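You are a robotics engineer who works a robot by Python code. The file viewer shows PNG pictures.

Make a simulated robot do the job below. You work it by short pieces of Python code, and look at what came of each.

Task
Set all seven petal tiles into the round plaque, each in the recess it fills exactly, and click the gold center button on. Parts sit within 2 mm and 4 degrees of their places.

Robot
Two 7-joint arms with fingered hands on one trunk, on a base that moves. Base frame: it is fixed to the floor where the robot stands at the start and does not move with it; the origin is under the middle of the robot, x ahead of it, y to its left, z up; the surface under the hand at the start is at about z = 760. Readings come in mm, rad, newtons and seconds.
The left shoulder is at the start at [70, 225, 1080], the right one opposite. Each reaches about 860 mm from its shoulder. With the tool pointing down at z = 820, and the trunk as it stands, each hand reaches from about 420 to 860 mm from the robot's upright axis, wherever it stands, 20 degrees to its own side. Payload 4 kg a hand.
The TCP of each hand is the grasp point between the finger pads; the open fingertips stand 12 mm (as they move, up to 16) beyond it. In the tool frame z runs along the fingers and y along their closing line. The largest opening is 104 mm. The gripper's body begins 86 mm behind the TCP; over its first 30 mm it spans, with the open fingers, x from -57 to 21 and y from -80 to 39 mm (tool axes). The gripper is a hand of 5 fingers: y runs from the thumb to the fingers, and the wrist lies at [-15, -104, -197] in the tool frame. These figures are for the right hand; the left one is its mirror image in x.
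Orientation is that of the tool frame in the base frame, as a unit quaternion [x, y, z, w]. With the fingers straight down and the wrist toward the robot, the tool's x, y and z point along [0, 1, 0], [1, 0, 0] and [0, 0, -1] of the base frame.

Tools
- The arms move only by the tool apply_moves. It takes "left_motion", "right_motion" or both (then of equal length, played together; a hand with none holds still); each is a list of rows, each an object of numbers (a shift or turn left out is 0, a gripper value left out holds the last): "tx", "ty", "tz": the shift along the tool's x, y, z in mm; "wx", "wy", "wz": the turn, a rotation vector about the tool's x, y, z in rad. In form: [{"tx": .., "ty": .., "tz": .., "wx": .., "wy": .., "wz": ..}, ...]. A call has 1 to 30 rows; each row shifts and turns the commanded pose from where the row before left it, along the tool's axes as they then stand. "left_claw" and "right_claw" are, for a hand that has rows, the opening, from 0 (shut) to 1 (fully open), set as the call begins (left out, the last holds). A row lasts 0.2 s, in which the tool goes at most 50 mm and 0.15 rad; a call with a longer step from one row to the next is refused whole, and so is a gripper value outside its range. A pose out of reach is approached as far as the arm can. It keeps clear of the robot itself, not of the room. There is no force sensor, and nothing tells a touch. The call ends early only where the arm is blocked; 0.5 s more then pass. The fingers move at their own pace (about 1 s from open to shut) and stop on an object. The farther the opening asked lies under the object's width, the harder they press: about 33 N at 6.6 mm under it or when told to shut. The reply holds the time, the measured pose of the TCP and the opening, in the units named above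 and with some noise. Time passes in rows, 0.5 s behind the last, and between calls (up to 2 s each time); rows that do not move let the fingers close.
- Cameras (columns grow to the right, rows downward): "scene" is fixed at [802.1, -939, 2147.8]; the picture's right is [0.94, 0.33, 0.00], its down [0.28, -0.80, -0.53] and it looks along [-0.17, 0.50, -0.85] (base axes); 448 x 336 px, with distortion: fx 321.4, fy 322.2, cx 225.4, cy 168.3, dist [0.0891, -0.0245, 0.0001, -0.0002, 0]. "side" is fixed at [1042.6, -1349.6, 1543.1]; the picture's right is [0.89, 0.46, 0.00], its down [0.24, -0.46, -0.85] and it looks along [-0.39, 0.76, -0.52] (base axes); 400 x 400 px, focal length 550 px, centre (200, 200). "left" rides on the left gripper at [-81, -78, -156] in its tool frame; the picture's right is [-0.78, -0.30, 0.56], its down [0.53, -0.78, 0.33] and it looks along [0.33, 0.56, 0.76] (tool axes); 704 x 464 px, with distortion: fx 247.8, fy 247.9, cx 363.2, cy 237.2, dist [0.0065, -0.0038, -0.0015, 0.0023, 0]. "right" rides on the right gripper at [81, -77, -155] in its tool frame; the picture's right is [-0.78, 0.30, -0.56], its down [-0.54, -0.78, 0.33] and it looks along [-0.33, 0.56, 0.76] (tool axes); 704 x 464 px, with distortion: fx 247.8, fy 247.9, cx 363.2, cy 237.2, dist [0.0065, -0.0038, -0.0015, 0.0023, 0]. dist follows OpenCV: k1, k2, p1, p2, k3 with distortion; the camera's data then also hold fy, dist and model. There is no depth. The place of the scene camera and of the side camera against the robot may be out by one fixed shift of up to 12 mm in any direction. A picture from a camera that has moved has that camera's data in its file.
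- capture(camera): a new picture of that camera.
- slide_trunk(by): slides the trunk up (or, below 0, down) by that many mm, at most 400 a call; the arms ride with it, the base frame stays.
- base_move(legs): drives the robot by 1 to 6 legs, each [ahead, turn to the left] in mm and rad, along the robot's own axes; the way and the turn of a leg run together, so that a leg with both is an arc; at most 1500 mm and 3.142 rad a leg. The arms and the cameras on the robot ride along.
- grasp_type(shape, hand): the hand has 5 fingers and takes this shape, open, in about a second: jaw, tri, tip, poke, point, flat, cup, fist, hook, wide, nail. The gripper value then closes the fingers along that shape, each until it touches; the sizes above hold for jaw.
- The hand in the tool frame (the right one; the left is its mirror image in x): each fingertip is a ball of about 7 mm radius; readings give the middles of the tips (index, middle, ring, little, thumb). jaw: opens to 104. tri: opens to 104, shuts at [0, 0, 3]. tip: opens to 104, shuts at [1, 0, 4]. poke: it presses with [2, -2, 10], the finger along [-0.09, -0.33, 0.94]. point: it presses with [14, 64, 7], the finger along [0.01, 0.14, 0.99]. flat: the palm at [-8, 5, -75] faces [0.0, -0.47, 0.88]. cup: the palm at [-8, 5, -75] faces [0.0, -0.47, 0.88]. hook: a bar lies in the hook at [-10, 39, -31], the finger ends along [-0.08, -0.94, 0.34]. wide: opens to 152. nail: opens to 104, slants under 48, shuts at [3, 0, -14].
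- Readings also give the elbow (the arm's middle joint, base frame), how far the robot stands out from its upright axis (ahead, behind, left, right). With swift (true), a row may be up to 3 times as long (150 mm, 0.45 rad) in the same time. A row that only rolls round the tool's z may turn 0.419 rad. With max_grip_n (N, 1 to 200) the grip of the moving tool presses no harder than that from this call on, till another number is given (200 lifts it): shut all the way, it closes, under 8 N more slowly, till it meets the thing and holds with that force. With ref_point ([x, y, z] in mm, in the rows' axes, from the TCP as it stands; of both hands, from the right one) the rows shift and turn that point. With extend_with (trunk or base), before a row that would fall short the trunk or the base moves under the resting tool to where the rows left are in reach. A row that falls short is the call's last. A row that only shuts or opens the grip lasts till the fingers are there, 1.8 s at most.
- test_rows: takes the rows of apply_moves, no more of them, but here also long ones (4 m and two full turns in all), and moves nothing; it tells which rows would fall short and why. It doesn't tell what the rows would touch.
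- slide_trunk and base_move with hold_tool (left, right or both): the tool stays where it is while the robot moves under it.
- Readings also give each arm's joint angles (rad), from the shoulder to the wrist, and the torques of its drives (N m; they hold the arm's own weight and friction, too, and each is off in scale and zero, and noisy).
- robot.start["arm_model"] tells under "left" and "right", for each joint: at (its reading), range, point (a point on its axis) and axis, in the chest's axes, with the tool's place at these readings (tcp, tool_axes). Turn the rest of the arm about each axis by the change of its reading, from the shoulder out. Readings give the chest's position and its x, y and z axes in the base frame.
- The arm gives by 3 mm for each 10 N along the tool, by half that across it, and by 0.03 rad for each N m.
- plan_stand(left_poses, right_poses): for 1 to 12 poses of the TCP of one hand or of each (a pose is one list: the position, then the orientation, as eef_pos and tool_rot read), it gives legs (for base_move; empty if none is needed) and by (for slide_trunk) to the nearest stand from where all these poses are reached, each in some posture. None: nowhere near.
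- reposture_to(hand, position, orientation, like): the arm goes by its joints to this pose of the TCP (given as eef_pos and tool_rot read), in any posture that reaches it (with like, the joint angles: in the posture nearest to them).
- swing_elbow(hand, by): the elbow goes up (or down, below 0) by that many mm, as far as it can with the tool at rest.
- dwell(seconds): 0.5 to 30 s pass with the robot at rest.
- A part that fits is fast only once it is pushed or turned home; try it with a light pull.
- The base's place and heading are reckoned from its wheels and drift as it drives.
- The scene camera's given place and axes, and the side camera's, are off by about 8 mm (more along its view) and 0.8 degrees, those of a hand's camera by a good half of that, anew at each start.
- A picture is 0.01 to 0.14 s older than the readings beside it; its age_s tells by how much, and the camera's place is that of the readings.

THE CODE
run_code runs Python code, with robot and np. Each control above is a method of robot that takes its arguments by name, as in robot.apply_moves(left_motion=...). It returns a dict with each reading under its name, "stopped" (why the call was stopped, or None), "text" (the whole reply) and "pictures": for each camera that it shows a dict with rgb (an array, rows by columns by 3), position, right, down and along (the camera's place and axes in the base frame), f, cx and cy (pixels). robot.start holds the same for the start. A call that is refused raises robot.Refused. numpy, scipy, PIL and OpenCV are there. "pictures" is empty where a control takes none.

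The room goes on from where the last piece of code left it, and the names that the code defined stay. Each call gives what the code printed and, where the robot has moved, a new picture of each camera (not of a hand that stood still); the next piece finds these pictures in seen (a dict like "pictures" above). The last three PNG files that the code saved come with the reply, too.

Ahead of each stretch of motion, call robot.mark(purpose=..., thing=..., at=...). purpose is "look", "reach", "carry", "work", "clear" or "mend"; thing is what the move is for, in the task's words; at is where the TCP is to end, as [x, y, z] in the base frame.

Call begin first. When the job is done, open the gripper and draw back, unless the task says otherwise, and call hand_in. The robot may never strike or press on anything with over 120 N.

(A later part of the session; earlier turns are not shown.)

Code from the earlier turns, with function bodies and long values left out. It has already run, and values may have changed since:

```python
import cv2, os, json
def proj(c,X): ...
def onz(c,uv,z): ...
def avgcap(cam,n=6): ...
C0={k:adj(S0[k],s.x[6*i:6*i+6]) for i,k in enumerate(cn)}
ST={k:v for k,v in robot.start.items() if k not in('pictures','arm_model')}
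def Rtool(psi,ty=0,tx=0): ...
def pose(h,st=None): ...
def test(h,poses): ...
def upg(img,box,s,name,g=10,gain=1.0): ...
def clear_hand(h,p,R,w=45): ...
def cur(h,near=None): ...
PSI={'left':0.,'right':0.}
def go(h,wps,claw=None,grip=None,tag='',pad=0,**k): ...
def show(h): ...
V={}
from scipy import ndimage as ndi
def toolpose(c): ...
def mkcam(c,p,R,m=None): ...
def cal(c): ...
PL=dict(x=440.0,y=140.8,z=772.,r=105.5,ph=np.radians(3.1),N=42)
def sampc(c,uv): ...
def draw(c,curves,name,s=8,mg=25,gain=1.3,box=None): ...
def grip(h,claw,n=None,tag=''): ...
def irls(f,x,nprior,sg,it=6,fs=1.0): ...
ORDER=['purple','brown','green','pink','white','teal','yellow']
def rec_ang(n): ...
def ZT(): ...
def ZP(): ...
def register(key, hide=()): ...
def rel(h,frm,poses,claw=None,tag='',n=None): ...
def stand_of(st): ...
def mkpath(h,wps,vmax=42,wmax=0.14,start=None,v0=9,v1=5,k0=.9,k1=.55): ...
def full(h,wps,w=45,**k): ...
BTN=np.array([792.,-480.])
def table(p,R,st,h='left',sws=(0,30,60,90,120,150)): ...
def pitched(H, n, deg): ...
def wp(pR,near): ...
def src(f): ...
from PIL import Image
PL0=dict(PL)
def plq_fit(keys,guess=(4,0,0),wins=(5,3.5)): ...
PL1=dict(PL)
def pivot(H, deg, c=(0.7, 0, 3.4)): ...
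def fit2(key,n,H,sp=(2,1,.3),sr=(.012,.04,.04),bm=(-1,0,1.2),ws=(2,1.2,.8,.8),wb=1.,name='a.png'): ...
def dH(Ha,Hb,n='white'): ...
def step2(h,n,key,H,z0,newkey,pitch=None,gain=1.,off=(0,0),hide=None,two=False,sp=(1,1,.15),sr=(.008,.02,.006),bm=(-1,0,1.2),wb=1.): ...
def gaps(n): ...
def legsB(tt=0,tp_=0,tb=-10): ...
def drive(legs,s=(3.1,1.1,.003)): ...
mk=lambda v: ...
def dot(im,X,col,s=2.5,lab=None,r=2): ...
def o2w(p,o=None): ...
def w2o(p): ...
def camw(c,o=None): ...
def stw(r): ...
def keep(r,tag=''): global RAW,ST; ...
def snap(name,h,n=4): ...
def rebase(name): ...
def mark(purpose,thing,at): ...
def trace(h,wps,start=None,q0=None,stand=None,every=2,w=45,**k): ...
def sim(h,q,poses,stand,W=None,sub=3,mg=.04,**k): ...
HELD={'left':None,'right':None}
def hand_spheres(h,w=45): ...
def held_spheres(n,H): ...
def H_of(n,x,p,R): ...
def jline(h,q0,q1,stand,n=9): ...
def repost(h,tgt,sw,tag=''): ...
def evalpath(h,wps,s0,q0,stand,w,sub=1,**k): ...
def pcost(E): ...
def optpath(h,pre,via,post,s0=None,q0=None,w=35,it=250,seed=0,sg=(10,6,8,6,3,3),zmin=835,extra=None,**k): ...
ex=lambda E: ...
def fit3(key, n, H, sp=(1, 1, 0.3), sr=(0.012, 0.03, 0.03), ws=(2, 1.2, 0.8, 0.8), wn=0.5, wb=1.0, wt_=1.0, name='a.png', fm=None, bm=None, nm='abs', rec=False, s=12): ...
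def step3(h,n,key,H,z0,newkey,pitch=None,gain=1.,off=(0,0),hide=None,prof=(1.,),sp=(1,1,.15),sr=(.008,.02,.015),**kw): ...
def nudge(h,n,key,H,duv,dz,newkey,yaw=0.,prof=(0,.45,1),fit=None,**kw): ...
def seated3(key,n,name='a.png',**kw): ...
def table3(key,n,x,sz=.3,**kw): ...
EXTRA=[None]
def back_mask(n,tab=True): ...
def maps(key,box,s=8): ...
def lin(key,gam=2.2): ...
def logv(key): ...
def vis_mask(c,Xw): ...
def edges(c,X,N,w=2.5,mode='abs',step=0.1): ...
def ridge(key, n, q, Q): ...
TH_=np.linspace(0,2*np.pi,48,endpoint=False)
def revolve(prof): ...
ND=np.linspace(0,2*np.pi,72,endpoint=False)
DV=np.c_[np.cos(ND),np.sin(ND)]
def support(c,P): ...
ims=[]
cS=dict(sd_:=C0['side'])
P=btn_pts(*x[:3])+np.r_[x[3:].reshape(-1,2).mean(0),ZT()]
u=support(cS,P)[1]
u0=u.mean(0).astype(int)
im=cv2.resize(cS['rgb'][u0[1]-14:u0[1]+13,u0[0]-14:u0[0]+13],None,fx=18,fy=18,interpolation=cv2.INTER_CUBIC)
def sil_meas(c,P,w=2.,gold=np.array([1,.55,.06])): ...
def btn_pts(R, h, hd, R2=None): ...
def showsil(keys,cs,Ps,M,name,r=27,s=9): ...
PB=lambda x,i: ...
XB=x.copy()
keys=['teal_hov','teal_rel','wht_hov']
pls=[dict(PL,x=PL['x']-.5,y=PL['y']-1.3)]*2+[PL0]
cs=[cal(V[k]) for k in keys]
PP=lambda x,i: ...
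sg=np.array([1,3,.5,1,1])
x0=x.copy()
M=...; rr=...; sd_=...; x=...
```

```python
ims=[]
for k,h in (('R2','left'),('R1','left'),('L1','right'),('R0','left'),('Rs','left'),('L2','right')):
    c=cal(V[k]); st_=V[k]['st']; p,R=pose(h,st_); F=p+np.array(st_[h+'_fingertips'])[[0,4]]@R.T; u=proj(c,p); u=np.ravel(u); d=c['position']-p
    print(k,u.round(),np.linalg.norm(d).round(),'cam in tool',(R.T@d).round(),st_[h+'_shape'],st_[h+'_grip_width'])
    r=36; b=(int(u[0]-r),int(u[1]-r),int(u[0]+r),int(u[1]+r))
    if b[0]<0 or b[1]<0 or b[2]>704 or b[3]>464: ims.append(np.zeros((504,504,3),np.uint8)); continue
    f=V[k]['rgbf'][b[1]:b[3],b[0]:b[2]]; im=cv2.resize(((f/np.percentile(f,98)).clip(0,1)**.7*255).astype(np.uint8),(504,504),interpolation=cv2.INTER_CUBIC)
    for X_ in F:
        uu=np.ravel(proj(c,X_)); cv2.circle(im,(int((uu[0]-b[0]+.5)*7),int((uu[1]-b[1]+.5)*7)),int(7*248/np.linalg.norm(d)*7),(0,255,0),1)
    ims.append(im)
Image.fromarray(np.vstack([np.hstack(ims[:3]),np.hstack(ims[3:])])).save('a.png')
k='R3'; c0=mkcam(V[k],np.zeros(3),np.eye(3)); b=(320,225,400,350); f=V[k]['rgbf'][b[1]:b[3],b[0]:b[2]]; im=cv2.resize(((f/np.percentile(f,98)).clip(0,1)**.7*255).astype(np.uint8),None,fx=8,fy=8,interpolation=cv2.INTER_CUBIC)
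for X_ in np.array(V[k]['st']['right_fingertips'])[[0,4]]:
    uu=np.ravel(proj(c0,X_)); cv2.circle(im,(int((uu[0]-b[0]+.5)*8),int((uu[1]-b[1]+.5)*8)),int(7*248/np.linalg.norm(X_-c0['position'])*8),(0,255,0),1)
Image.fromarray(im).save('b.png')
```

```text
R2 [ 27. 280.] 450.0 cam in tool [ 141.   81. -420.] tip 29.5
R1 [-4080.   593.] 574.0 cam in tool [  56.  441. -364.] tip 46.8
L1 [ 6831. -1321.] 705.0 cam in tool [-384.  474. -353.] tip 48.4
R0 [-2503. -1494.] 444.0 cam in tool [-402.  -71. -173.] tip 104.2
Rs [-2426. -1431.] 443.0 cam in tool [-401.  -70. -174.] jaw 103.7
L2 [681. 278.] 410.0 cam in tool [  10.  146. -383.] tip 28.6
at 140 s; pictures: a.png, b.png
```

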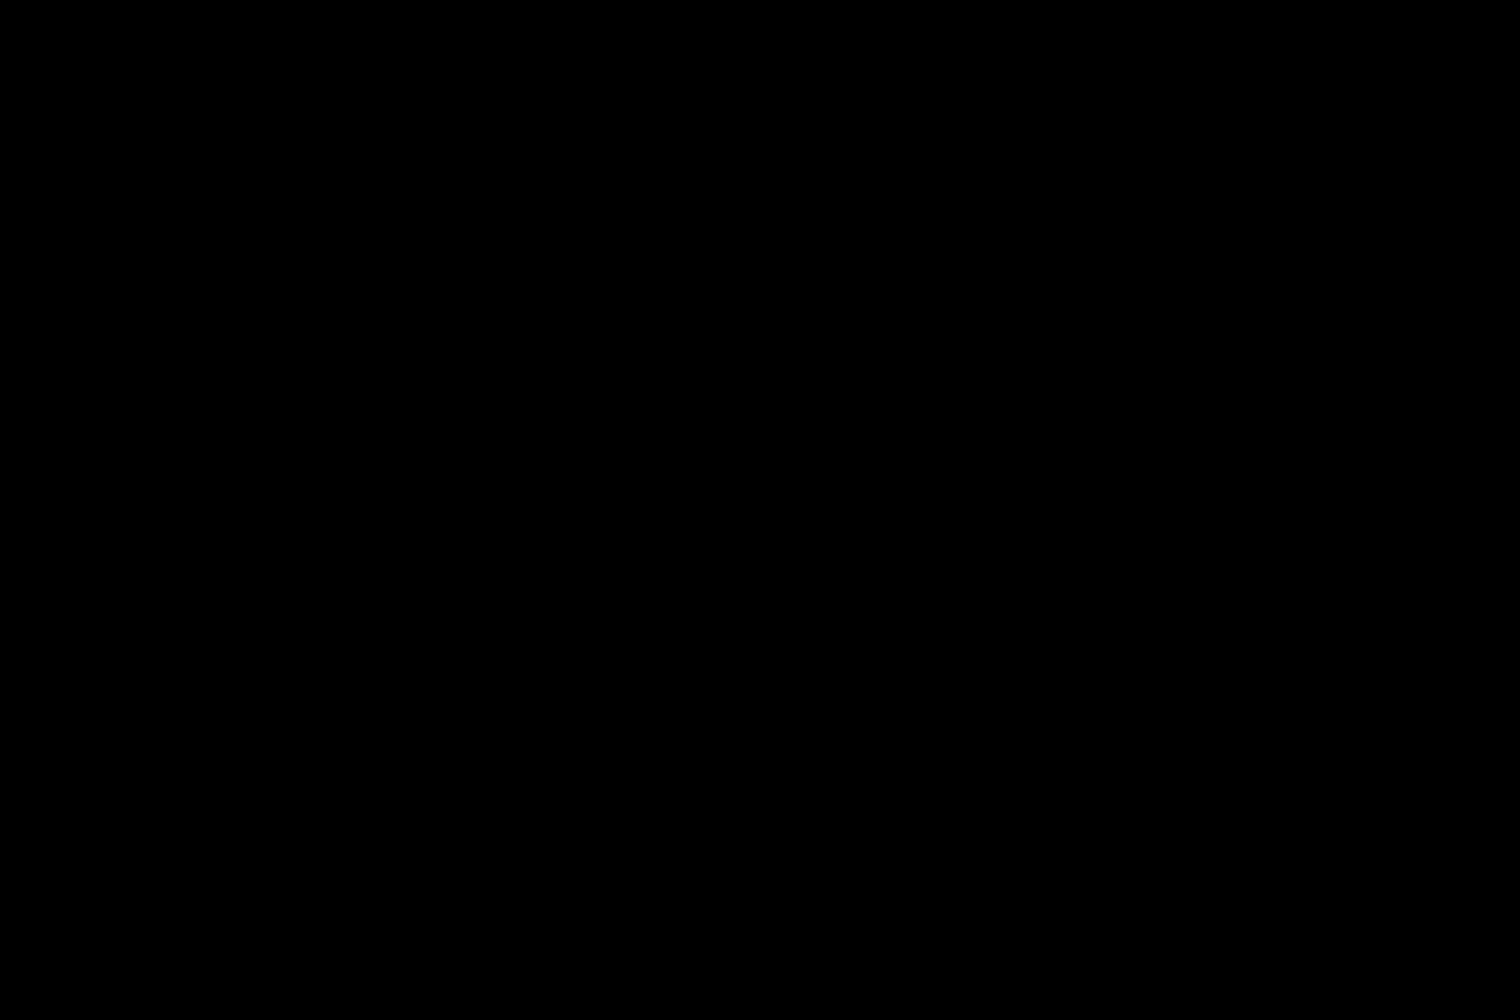

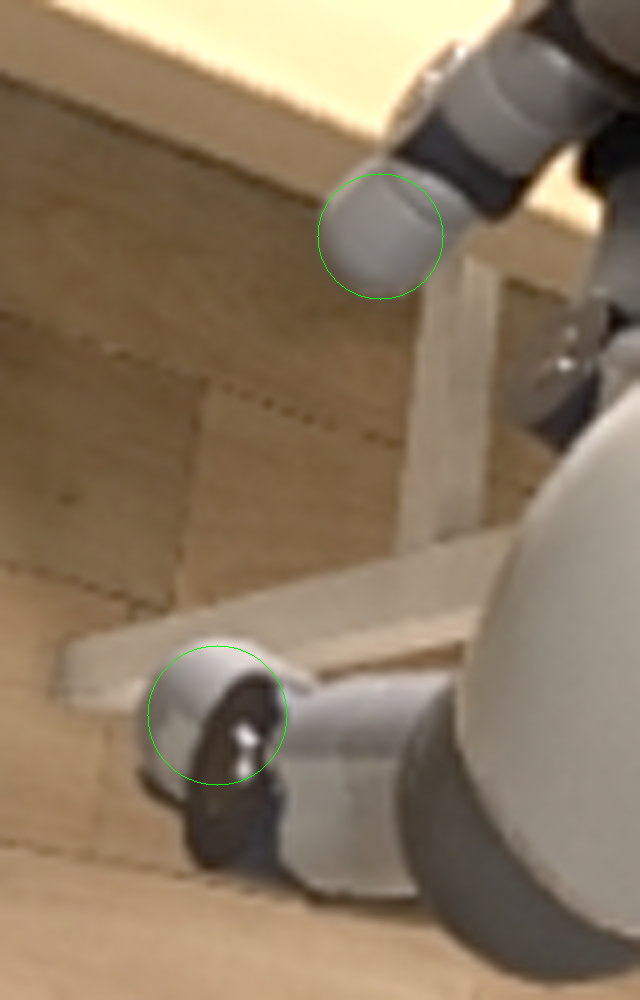

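```python
import inspect
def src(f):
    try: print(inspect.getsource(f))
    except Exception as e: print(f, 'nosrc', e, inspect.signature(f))
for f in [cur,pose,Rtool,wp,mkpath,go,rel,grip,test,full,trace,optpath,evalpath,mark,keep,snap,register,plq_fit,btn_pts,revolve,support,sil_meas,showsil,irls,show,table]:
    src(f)
print(ST.keys()); print(PL); print(list(V.keys()))
```

```text
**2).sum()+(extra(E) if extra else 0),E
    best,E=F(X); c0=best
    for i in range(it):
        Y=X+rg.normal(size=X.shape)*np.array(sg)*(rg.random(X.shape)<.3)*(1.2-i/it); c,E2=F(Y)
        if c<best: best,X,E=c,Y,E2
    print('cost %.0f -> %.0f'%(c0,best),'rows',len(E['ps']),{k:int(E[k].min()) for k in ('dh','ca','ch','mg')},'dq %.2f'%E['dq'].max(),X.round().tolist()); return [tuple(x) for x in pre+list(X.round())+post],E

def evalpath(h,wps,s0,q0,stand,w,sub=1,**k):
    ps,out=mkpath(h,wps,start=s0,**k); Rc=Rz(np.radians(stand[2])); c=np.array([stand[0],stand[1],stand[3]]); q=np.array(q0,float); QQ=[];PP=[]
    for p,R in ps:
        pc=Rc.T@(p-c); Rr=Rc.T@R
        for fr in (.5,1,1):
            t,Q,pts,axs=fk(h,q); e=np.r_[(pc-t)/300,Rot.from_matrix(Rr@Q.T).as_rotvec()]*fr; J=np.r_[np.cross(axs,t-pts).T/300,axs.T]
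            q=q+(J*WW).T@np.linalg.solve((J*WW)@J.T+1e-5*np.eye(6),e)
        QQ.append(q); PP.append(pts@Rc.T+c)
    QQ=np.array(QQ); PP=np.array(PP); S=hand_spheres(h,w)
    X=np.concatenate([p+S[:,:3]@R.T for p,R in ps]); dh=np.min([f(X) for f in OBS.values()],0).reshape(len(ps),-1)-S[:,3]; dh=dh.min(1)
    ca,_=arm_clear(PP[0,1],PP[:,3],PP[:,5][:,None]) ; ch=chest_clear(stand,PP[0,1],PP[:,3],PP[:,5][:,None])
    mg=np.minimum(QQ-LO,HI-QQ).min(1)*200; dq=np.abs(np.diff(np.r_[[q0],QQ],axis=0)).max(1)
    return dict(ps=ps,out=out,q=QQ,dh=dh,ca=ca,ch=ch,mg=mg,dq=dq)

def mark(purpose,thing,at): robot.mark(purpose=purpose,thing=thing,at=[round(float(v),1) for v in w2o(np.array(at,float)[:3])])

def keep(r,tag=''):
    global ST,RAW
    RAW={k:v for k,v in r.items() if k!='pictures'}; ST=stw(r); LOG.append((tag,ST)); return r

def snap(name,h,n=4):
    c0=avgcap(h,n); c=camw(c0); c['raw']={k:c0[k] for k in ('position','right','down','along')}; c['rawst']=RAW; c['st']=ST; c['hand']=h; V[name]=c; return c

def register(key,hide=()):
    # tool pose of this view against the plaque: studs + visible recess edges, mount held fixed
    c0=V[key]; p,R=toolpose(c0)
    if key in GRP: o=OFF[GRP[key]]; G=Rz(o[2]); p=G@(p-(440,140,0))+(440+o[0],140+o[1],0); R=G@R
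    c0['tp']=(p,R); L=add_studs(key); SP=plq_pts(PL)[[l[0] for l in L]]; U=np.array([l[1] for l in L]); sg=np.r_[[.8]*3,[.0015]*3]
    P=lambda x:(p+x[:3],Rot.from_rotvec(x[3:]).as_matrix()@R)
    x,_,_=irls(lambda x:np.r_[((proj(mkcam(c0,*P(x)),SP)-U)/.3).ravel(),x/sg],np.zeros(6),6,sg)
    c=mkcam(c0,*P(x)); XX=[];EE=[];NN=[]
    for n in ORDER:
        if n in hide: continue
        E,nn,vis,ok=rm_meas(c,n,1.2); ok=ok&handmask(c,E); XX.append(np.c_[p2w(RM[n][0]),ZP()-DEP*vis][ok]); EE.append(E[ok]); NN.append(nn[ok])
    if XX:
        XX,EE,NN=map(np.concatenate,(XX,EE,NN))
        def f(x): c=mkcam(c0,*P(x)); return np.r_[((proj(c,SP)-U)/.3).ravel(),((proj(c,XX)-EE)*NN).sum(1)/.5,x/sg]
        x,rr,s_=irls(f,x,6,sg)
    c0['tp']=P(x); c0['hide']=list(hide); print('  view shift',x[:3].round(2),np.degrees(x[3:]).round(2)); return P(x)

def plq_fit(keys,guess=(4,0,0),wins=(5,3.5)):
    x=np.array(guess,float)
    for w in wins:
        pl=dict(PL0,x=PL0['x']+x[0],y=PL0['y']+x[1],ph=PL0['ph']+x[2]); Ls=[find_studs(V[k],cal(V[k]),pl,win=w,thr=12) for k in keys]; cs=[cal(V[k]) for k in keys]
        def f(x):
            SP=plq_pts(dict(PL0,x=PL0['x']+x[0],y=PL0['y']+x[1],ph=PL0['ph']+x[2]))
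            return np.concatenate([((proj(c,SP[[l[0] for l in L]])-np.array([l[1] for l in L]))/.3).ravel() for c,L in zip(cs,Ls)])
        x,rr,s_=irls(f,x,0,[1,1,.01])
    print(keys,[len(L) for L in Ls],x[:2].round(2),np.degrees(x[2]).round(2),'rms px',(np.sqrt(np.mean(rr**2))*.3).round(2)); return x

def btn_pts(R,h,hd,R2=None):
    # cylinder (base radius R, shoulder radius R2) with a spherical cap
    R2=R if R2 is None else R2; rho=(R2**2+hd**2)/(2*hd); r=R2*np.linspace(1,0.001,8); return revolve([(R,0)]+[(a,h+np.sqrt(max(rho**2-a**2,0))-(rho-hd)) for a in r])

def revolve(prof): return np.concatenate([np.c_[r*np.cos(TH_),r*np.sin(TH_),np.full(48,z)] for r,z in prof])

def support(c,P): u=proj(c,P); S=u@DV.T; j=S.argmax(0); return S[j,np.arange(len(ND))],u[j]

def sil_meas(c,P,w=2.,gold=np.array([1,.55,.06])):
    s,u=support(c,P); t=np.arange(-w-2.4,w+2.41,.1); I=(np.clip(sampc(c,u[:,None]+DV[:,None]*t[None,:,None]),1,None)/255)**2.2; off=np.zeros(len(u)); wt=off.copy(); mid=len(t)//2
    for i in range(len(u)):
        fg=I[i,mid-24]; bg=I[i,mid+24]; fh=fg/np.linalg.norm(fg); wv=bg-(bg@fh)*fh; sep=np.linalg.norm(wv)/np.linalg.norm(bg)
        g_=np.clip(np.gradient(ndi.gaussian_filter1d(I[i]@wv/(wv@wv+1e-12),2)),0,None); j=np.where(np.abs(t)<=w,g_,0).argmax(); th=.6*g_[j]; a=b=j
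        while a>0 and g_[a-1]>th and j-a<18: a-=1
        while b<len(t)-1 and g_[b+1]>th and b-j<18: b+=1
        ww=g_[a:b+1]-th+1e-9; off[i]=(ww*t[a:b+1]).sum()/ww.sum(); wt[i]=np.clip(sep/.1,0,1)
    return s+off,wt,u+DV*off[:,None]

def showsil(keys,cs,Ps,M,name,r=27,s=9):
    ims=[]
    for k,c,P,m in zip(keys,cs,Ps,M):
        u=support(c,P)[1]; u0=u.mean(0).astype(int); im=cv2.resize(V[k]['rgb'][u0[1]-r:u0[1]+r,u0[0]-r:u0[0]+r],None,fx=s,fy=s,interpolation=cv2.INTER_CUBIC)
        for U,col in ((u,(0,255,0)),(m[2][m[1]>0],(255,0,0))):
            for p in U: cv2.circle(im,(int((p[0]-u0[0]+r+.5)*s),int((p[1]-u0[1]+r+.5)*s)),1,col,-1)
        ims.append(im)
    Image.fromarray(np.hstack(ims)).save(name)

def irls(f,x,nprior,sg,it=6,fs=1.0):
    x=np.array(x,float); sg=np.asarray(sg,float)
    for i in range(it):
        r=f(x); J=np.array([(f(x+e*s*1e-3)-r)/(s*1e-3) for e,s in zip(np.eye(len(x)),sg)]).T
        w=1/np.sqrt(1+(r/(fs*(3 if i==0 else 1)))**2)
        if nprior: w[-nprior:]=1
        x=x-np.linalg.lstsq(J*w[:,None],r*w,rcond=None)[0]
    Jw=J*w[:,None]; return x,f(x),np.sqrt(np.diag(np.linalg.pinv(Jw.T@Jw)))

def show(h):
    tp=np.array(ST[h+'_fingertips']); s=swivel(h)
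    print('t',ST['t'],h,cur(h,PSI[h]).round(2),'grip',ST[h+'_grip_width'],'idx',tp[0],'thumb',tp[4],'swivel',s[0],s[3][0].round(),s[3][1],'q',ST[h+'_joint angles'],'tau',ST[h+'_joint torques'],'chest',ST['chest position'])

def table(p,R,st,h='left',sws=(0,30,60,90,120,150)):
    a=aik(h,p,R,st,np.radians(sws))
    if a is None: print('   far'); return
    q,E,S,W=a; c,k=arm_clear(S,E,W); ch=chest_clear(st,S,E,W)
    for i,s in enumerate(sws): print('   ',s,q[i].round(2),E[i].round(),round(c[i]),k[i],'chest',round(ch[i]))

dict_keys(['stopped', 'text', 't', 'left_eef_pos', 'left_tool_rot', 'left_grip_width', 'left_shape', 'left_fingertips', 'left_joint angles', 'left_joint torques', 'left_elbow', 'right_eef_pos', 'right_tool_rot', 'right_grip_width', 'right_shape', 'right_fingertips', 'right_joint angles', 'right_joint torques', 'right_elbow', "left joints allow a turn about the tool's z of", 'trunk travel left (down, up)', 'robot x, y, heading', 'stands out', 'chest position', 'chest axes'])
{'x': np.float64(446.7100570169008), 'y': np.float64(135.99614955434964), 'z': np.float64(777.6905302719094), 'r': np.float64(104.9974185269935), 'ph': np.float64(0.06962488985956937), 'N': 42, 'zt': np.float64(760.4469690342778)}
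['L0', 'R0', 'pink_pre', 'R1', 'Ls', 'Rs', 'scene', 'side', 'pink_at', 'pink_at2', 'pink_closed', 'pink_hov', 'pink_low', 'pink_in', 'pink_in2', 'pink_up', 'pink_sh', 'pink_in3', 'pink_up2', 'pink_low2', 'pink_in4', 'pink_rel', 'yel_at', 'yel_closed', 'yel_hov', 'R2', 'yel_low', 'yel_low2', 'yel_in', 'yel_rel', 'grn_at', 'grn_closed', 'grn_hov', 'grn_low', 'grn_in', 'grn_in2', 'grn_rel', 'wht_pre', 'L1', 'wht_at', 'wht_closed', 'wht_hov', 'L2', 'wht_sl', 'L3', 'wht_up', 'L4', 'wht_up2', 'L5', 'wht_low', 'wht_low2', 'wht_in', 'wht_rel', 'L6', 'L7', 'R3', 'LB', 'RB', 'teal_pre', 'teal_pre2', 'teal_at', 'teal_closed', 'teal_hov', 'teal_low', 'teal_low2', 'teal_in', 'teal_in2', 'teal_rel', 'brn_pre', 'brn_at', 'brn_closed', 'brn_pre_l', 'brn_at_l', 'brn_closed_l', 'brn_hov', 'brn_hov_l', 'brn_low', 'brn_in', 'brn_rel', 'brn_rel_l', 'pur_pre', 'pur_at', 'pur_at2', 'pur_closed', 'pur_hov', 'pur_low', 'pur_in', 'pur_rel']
at 140 s; pictures: none, as the robot has not moved
```

```python
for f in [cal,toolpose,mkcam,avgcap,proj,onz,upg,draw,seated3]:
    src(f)
a=robot.capture(camera='scene')['pictures']['scene']['rgb']; b=robot.capture(camera='side')['pictures']['side']['rgb']; l=robot.capture(camera='left')['pictures']['left']['rgb']
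Image.fromarray(cv2.resize(a,None,fx=3,fy=3,interpolation=cv2.INTER_CUBIC)).save('a.png'); Image.fromarray(cv2.resize(b,None,fx=3,fy=3,interpolation=cv2.INTER_CUBIC)).save('b.png'); Image.fromarray(cv2.resize(l,None,fx=2,fy=2,interpolation=cv2.INTER_CUBIC)).save('l.png')
```

```text
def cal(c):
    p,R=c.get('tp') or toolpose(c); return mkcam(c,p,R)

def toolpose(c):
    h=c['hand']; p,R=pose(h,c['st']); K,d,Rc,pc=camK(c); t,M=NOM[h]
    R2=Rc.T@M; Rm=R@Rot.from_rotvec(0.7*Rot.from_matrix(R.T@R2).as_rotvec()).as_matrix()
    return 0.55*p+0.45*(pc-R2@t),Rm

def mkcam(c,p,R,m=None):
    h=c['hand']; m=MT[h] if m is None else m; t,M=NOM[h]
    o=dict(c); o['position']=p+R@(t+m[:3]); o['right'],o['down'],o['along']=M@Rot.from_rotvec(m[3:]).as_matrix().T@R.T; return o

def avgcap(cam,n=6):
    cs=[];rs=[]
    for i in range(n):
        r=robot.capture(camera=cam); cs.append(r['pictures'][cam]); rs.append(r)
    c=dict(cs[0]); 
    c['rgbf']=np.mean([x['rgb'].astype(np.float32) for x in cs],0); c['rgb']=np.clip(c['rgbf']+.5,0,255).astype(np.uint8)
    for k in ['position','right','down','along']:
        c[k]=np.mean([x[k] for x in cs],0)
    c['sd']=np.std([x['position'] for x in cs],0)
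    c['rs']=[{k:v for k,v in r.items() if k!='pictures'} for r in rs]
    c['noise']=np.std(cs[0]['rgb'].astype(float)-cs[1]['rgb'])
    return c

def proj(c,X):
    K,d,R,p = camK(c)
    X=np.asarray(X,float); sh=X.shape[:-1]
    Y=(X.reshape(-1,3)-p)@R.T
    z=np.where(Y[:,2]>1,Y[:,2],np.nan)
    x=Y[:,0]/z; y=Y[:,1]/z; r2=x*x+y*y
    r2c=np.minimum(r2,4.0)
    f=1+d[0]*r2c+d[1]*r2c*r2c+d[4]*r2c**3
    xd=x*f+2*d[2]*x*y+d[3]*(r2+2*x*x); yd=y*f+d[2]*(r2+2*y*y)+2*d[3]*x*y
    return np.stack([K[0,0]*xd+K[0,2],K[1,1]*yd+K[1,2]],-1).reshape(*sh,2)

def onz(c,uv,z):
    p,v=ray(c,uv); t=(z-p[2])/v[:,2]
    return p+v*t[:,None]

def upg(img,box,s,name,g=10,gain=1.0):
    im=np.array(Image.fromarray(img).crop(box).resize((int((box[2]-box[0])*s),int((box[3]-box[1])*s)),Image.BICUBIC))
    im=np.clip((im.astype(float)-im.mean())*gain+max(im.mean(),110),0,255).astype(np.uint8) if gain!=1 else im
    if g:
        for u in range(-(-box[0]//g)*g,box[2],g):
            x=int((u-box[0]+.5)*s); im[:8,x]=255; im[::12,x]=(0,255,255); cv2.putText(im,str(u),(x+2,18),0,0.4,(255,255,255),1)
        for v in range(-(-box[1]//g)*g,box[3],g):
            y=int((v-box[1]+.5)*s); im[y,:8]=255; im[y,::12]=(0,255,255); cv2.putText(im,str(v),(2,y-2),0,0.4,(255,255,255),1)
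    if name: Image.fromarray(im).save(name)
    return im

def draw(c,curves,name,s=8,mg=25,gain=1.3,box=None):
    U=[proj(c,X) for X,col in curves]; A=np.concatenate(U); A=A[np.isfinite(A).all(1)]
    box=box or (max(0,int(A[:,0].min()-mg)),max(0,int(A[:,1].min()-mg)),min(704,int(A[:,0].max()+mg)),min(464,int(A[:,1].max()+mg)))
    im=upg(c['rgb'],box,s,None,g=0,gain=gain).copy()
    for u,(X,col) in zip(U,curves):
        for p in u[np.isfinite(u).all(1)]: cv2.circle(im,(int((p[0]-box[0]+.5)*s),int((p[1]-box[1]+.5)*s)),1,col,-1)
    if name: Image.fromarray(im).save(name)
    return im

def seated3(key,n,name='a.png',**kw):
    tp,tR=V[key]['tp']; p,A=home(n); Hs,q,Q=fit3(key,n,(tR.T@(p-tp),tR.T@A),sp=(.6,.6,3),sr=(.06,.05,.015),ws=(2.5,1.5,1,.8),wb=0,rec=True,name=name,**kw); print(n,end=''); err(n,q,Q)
at 140 s; pictures: a.png, b.png, l.png
```

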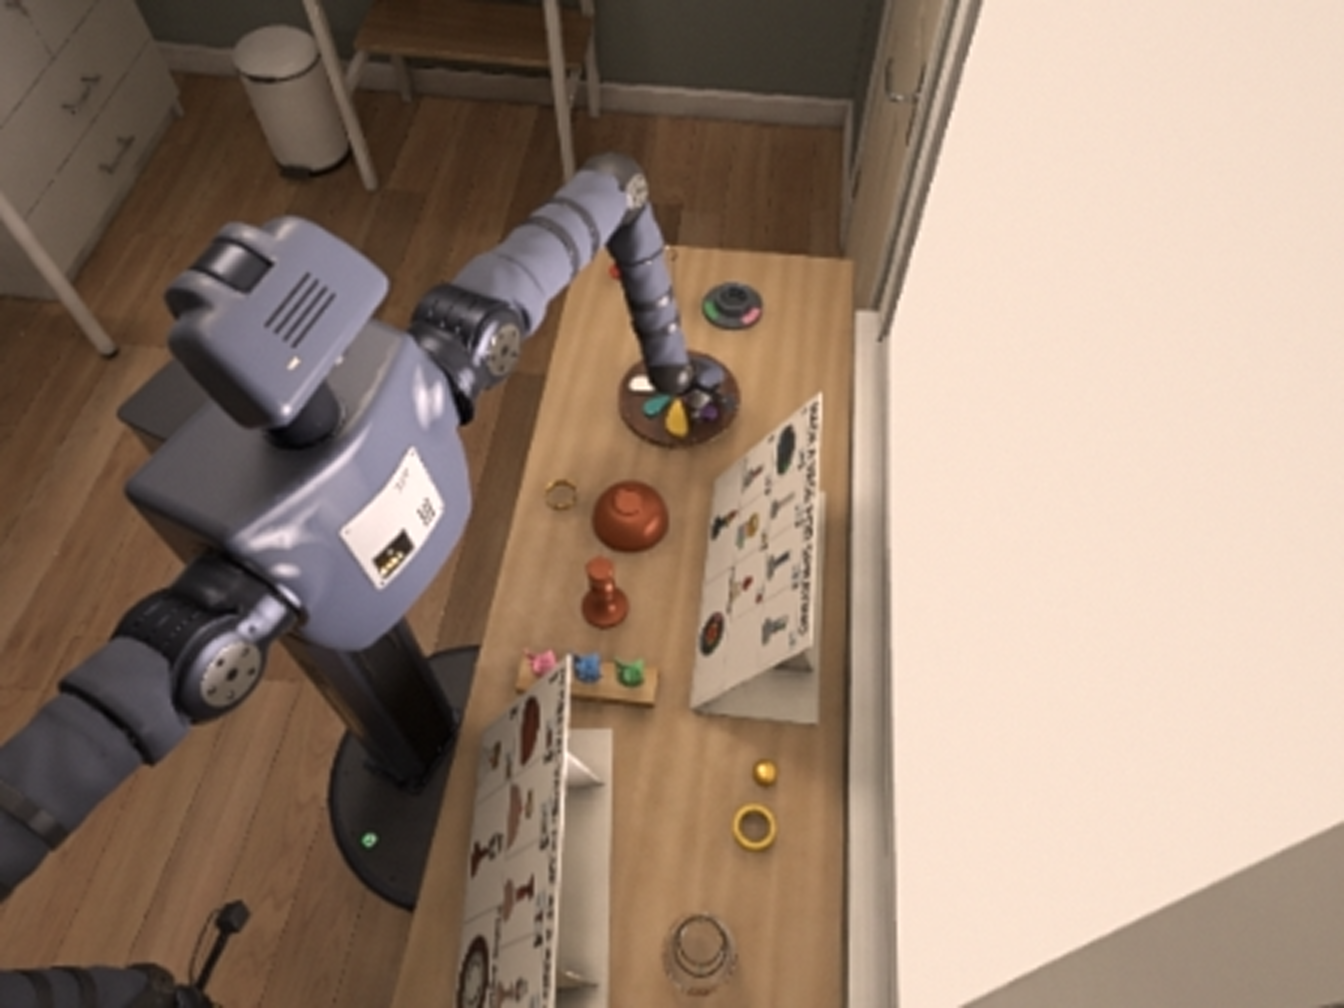

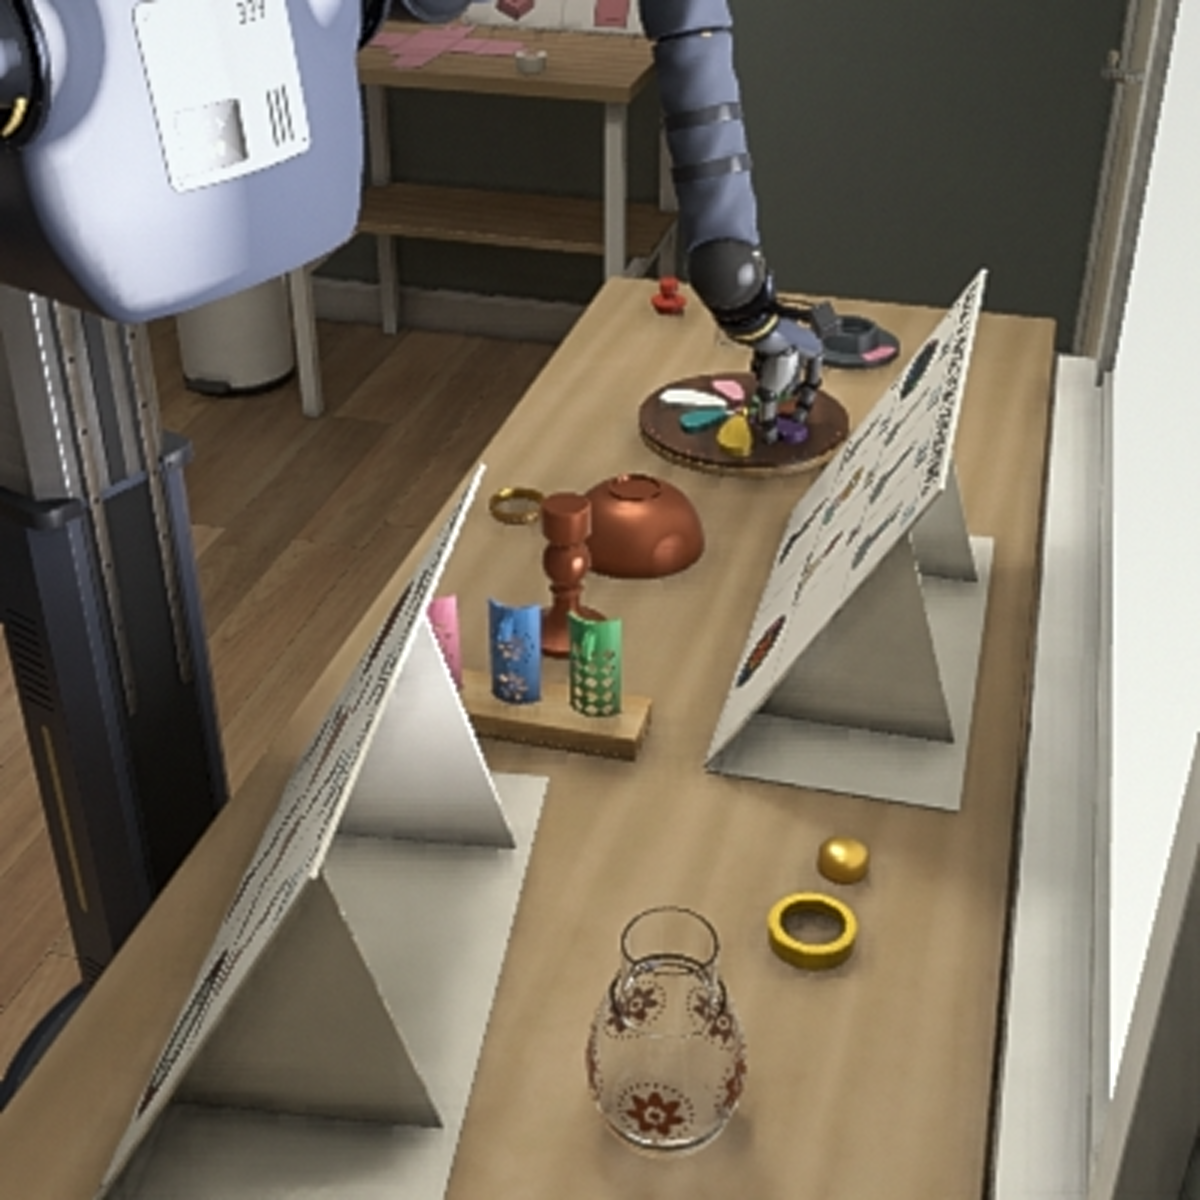

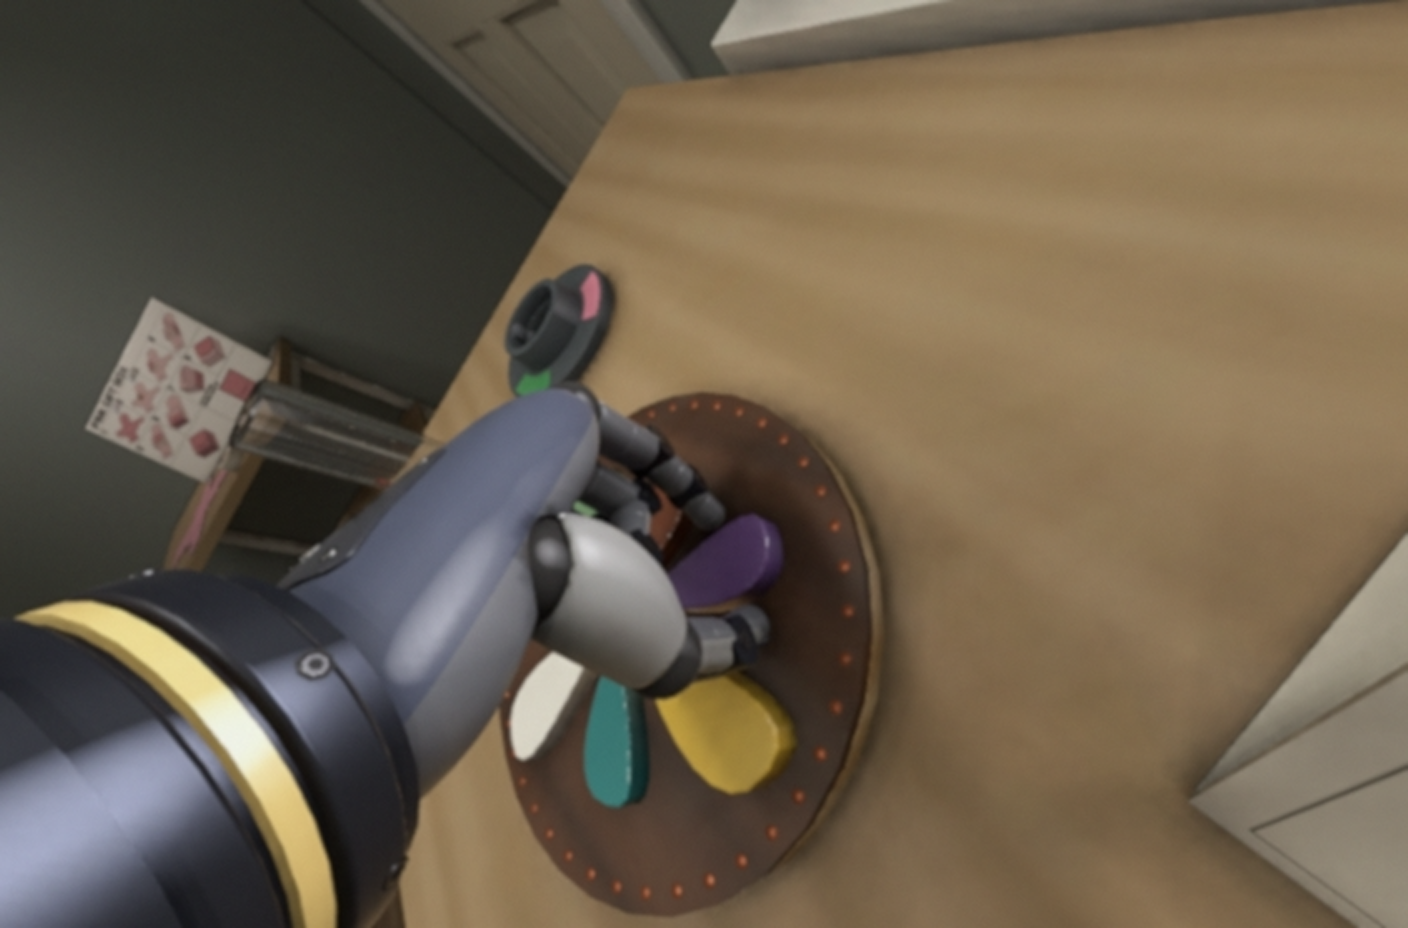

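```python
upg(V['pur_rel']['rgb'],(310,240,410,340),9,'a.png',g=0,gain=1.5)
print(ST['text'][:1500])
for k in ('pur_pre','pur_at','brn_pre_l'): print(k, wp(toolpose(V[k]),0).round(1), V[k]['st']['left_joint angles'], V[k]['st']['left_fingertips'])
```

```text
t: 139.8
left_eef_pos: [484.0, 105.0, 790.9]
left_tool_rot: [0.112, 0.993, 0.008, -0.021]
left_grip_width: 38.1
left_shape: tip
left_fingertips: [[-0.1, 24.8, 3.8], [8.2, -1.7, -58.6], [25.5, -4.6, -66.0], [36.9, -6.2, -71.0], [-1.1, -28.2, 1.3]]
left_joint angles: [0.075, 1.552, -1.319, 1.693, 0.325, -0.848, 2.627]
left_joint torques: [2.03, 15.49, 3.21, 0.24, -0.28, -0.62, 0.05]
left_elbow: [360.0, 38.2, 1277.4]
right_eef_pos: [354.2, -997.9, 861.5]
right_tool_rot: [0.753, 0.658, 0.001, -0.001]
right_grip_width: 41.5
right_shape: tip
right_fingertips: [[-0.3, 27.8, 4.7], [-8.5, -4.0, -46.8], [-25.3, -6.9, -54.7], [-36.5, -8.6, -62.0], [0.2, -28.6, 3.2]]
right_joint angles: [0.148, 1.792, -1.532, 2.058, -1.087, -0.524, 2.595]
right_joint torques: [1.2, 12.55, 1.6, 0.85, -0.17, -0.74, 0.11]
right_elbow: [184.2, -1051.0, 1354.8]
left joints allow a turn about the tool's z of: [0.873, -1.745]
trunk travel left (down, up): [-800.0, 140.0]
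robot x, y, heading: [201.7, -497.8, -0.143]
stands out: [274.0, 270.0, 685.0, 611.0]
chest position: [202.0, -498.6, 1305.0]
chest axes: [[0.9894, -0.1452, 0.0], [0.1452, 0.9894, 0.0], [0.0, 0.0, 1.0]]
pur_pre [ 834.9 -613.8  820.2  -48.2    0.2    0.1] [0.874, 0.103, -1.206, 0.92, 0.791, -0.709, 0.106] [[0.5, 22.4, 4.0], [8.8, -3.5, -47.7], [25.3, -7.7, -54.4], [35.6, -8.8, -62.1], [0.0, -21.9, 2.1]]
pur_at [ 848.  -628.3  776.9  -52.4   -0.    -0.1] [0.909, -0.106, -1.187, 0.433, 1.141, -0.532, -0.389] [[0.1, 29.9, 3.8], [8.8, -3.5, -47.7], [25.3, -7.7, -54.4], [35.6, -8.8, -62.1], [0.3, -29.7, 1.7]]
brn_pre_l [703.5 100.3 815.   -5.4 -10.8   0.2] [0.209, 1.281, -0.892, 0.843, -0.4, 0.62, 1.899] [[0.0, 22.8, 3.6], [7.9, -3.8, -47.4], [25.2, -7.3, -56.5], [36.9, -8.3, -61.9], [0.3, -23.9, 2.9]]
at 140 s; pictures: a.png
```

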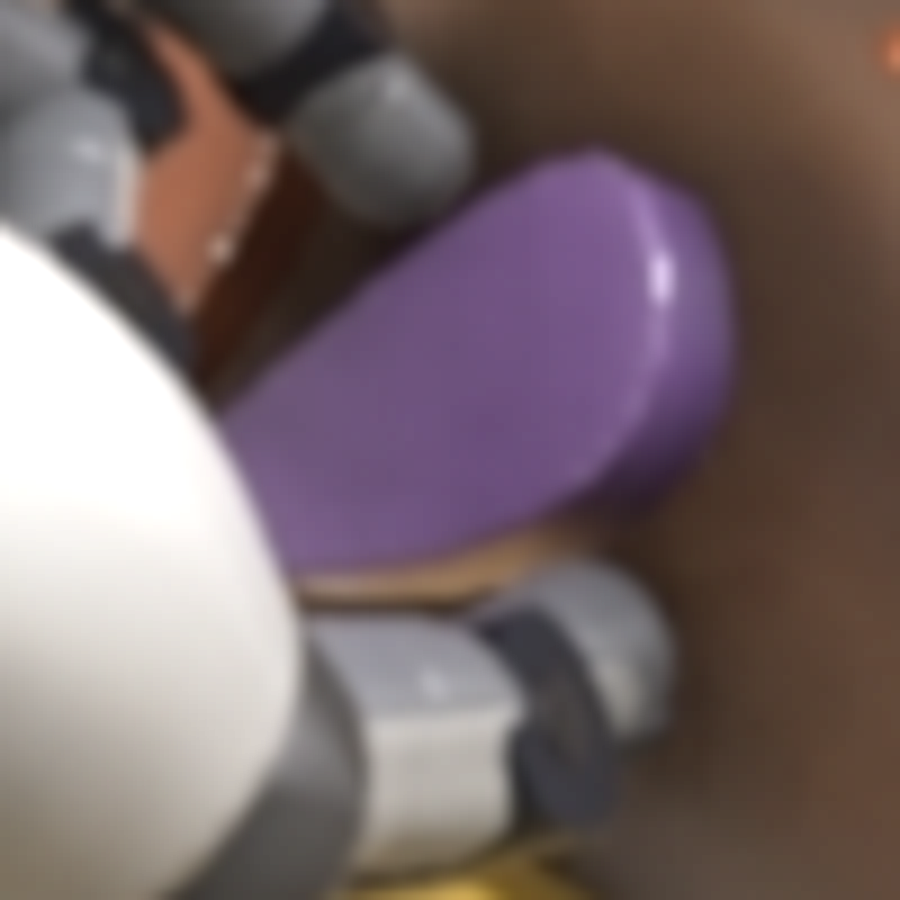

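```python
BTN=np.array([787.4,-478.1]); st=stand_of(ST); print(st)
for ty in (0,5,10):
    print('ty',ty,[(psi,clear_hand('left',np.r_[BTN,776.5],Rtool(psi,ty),52),clear_hand('left',np.r_[BTN,830],Rtool(psi,ty),52)[0]) for psi in (-40,-30,-20,-10,0,10,20,30,45)])
for psi,ty in ((-20,0),(0,0),(10,10)):
    print('pick',psi,ty); table(np.r_[BTN,776.5],Rtool(psi,ty),st,sws=(30,60,90,120))
for psi,ty in ((79,0),(79,10),(27.5,0),(27.5,10)):
    print('place',psi,ty,clear_hand('left',np.r_[PL['x'],PL['y'],800],Rtool(psi,ty),40)); table(np.r_[PL['x'],PL['y'],800],Rtool(psi,ty),st,sws=(60,90,120,150))
print({n:round(np.degrees(PL['ph']+rec_ang(n))%360,1) for n in ORDER})
```

```text
(220.4, -489.3, np.float64(-8.348939685147018), 1305.0)
ty 0 [(-40, (-23, 'card1'), -5), (-30, (-11, 'card1'), 4), (-20, (0, 'card1'), 12), (-10, (9, 'card1'), 14), (0, (18, 'card1'), 18), (10, (22, 'card1'), 24), (20, (27, 'card1'), 24), (30, (33, 'card1'), 25), (45, (28, 'yring'), 23)]
ty 5 [(-40, (-10, 'card1'), 6), (-30, (2, 'card1'), 15), (-20, (11, 'card1'), 20), (-10, (20, 'card1'), 24), (0, (28, 'card1'), 29), (10, (32, 'card1'), 33), (20, (37, 'card1'), 33), (30, (37, 'yring'), 33), (45, (29, 'yring'), 29)]
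ty 10 [(-40, (3, 'card1'), 17), (-30, (13, 'card1'), 26), (-20, (22, 'card1'), 30), (-10, (32, 'card1'), 34), (0, (37, 'card1'), 39), (10, (42, 'card1'), 42), (20, (42, 'yring'), 42), (30, (36, 'yring'), 40), (45, (27, 'yring'), 36)]
pick -20 0
    30 [ 0.35  0.24 -0.66  1.37  0.12 -0.93  0.47] [ 457. -231. 1007.] 30 card1 chest 59
    60 [ 0.62  0.43 -1.17  1.37  0.25 -0.87  0.89] [ 523. -184. 1059.] 30 card1 chest 96
    90 [ 0.97  0.47 -1.74  1.37  0.34 -0.76  1.34] [ 587. -183. 1131.] 30 card1 chest 114
    120 [ 1.29  0.33 -2.28  1.37  0.36 -0.64  1.84] [ 633. -229. 1204.] 30 card1 chest 110
pick 0 0
    30 [ 0.38  0.2  -0.75  1.35 -0.11 -1.1   0.94] [ 463. -246. 1008.] 55 card1 chest 51
    60 [ 0.66  0.37 -1.25  1.35  0.12 -1.1   1.32] [ 532. -205. 1060.] 55 card1 chest 86
    90 [ 1.    0.38 -1.79  1.35  0.34 -1.02  1.7 ] [ 596. -210. 1132.] 55 card1 chest 103
    120 [ 1.29  0.24 -2.3   1.35  0.52 -0.88  2.07] [ 636. -259. 1203.] 55 card1 chest 99
pick 10 10
    30 [ 0.47  0.1  -0.85  1.22 -0.24 -1.32  1.11] [ 485. -284. 1018.] 67 stenc chest 32
    60 [ 0.73  0.23 -1.33  1.22  0.11 -1.35  1.42] [ 549. -253. 1066.] 77 card1 chest 66
    90 [ 1.03  0.23 -1.83  1.22  0.45 -1.26  1.72] [ 604. -262. 1132.] 76 card1 chest 83
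    120 [ 1.28  0.09 -2.31  1.22  0.78 -1.08  1.99] [ 633. -308. 1198.] 83 card1 chest 81
place 79 0 (123, 'card1')
    60 [-0.69  0.33  0.8   1.72  0.14 -1.03  1.03] [ 158. -131. 1058.] 167 bowl chest 92
    90 [-0.96  0.63  0.57  1.72  0.21 -0.96  1.51] [ 150.  -47. 1141.] 167 bowl chest 141
    120 [-1.21  0.97  0.4   1.72  0.23 -0.87  2.01] [ 201.   20. 1224.] 167 bowl chest 186
    150 [-1.56  1.33  0.36  1.72  0.19 -0.78  2.56] [ 297.   52. 1285.] 167 bowl chest 213
place 79 10 (91, 'card1')
    60 [-0.65  0.4   0.72  1.7   0.04 -1.2   1.05] [ 176. -112. 1058.] 160 bowl chest 105
    90 [-0.9   0.72  0.49  1.7   0.21 -1.15  1.49] [ 177.  -29. 1141.] 161 bowl chest 155
    120 [-1.14  1.07  0.32  1.7   0.34 -1.04  1.92] [ 234.   32. 1224.] 161 bowl chest 195
    150 [-1.54  1.44  0.35  1.7   0.41 -0.89  2.38] [ 333.   53. 1285.] 161 bowl chest 217
place 27.5 0 (146, 'glass')
    60 [-0.7   0.32  1.01  1.54  1.03 -0.81 -0.48] [ 151. -131. 1062.] 187 glass chest 92
    90 [-1.    0.54  0.75  1.54  1.18 -0.47 -0.2 ] [ 128.  -64. 1143.] 187 glass chest 129
    120 [-1.26  0.83  0.53  1.54  0.97 -0.13  0.4 ] [ 160.   -0. 1223.] 187 glass chest 170
    150 [-1.54  1.15  0.37  1.54 -1.17 -0.26  2.92] [ 239.   42. 1282.] 187 glass chest 202
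place 27.5 10 (124, 'bowl')
    60 [-0.7   0.28  0.95  1.64  0.74 -0.75 -0.32] [ 146. -143. 1059.] 192 table chest 84
    90 [-1.    0.53  0.7   1.64  0.67 -0.49  0.19] [ 125.  -67. 1142.] 192 table chest 127
    120 [-1.27  0.84  0.49  1.64  0.13 -0.32  1.14] [ 163.    2. 1224.] 192 table chest 171
    150 [-1.56  1.18  0.37  1.64 -0.57 -0.42  2.25] [ 249.   45. 1285.] 192 table chest 205
{'purple': np.float64(335.7), 'brown': np.float64(27.2), 'green': np.float64(78.6), 'pink': np.float64(130.0), 'white': np.float64(181.4), 'teal': np.float64(232.9), 'yellow': np.float64(284.3)}
at 140 s; pictures: none, as the robot has not moved
```

```python
h='left'; c=cur(h,PSI[h]); print(c.round(1))
pre=[(c[0],c[1],818,c[3],c[4])]; post=[(BTN[0],BTN[1],818,15,10)]
via=[(510,15,865,66,5),(592,-176,905,38,8),(640,-335,905,20,10),(735,-465,870,15,10)]
WB,E=optpath(h,pre,via,post,w=40,it=300,v0=6)
s1,q1=trace(h,WB,every=2,w=40,v0=6)
r=test(h,mkpath(h,WB,v0=6)[0][:30]); print(r['text'][:600])
```

```text
[502.4 114.3 790.9  77.1   2.5  -0.6]
cost 100 -> 50 rows 23 {'dh': 42, 'ca': 64, 'ch': 66, 'mg': 26} dq 0.19 [[527.0, -19.0, 863.0, 66.0, 9.0, 1.0], [582.0, -176.0, 892.0, 37.0, 9.0, 2.0], [622.0, -329.0, 923.0, 11.0, 5.0, 8.0], [711.0, -500.0, 885.0, 4.0, 15.0, 6.0]]
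0 [502. 114. 801.  77.   2.  -0.] (64, 'card1') arm 150 card1 chest 218 sw 154 [ 0.08  1.58 -1.32  1.72  0.34 -0.84  2.62]
2 [509.  77. 843.  74.   5.   1.] (80, 'card1') arm 164 card1 chest 218 sw 148 [ 0.11  1.68 -1.27  1.92  0.41 -0.96  2.52]
4 [524.  -4. 860.  68.   9.   1.] (64, 'bowl') arm 174 card1 chest 218 sw 134 [ 0.16  1.61 -1.2   2.11  0.43 -1.24  2.38]
6 [547. -82. 876.  56.   9.   1.] (51, 'bowl') arm 177 candle chest 168 sw 118 [ 0.22  1.49 -1.15  2.26  0.36 -1.45  2.23]
8 [ 577. -159.  889.   40.    9.    2.] (49, 'card1') arm 168 candle chest 122 sw 100 [ 0.29  1.32 -1.12  2.33  0.27 -1.59  1.97]
10 [ 598. -237.  907.   25.    8.    4.] (53, 'card1') arm 185 candle chest 97 sw 84 [ 0.38  1.15 -1.1   2.37  0.26 -1.66  1.72]
12 [ 618. -316.  923.   12.    5.    8.] (57, 'card1') arm 156 card2 chest 101 sw 70 [ 0.5   0.96 -1.09  2.34  0.34 -1.69  1.5 ]
14 [ 644. -395.  918.    8.    7.    8.] (47, 'stenc') arm 99 card2 chest 112 sw 58 [ 0.6   0.66 -1.15  2.17  0.29 -1.83  1.4 ]
16 [ 677. -470.  904.    5.   13.    7.] (55, 'card1') arm 67 card2 chest 88 sw 52 [ 0.7   0.37 -1.22  1.88  0.23 -1.88  1.31]
18 [ 737. -498.  865.    6.   14.    4.] (47, 'card1') arm 74 card2 chest 70 sw 54 [ 0.75  0.25 -1.24  1.55  0.17 -1.71  1.28]
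20 [ 776. -485.  830.   13.   11.    1.] (47, 'card1') arm 87 card2 chest 67 sw 54 [ 0.73  0.23 -1.23  1.37  0.11 -1.56  1.37]
22 [ 787. -478.  818.   15.   10.    0.] (43, 'card1') arm 93 card2 chest 67 sw 54 [ 0.73  0.23 -1.23  1.32  0.1  -1.51  1.4 ]
every row is in reach
left fingertips at the last pose, as now bent (base frame): [[790.0, -482.0, 811.0], [766.0, -492.0, 874.0], [760.0, -477.0, 884.0], [755.0, -467.0, 890.0], [740.0, -496.0, 813.0]]
at 140 s; pictures: scene, side
```

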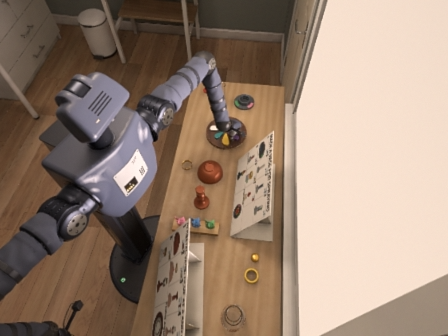

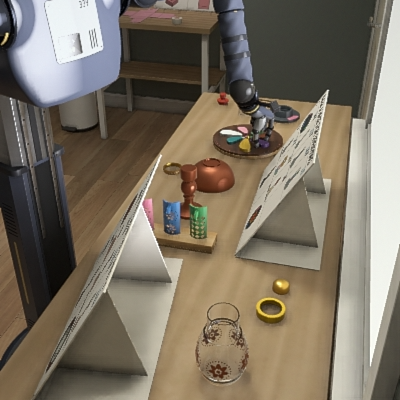

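```python
mark('reach','gold center button',(BTN[0],BTN[1],818))
r=go('left',WB,tag='btn_pre',v0=6)
c=snap('btn_pre','left',6); 
P=btn_pts(*XB[:4])+np.r_[BTN,ZT()]
im=draw(cal(c),[(support(cal(c),P)[1] is None or P[::3],(0,255,0))],'a.png',s=7,mg=45)
upg(c['rgb'],(0,0,704,464),2,'b.png',g=0)
```

```text
t 144.8 left [ 785.33 -479.93  815.3    14.57   10.35    0.31] grip 40.2 idx [ 0.  25.6  4.2] thumb [ -0.5 -26.8   1.4] swivel 60 [93.] ['card1'] q [0.78, 0.243, -1.318, 1.311, 0.164, -1.497, 1.456] tau [14.3, -1.16, 5.63, 4.89, -0.89, -0.13, 0.04] chest [221.5, -488.9, 1304.8]
at 145 s; pictures: scene, left, side, a.png, b.png
```

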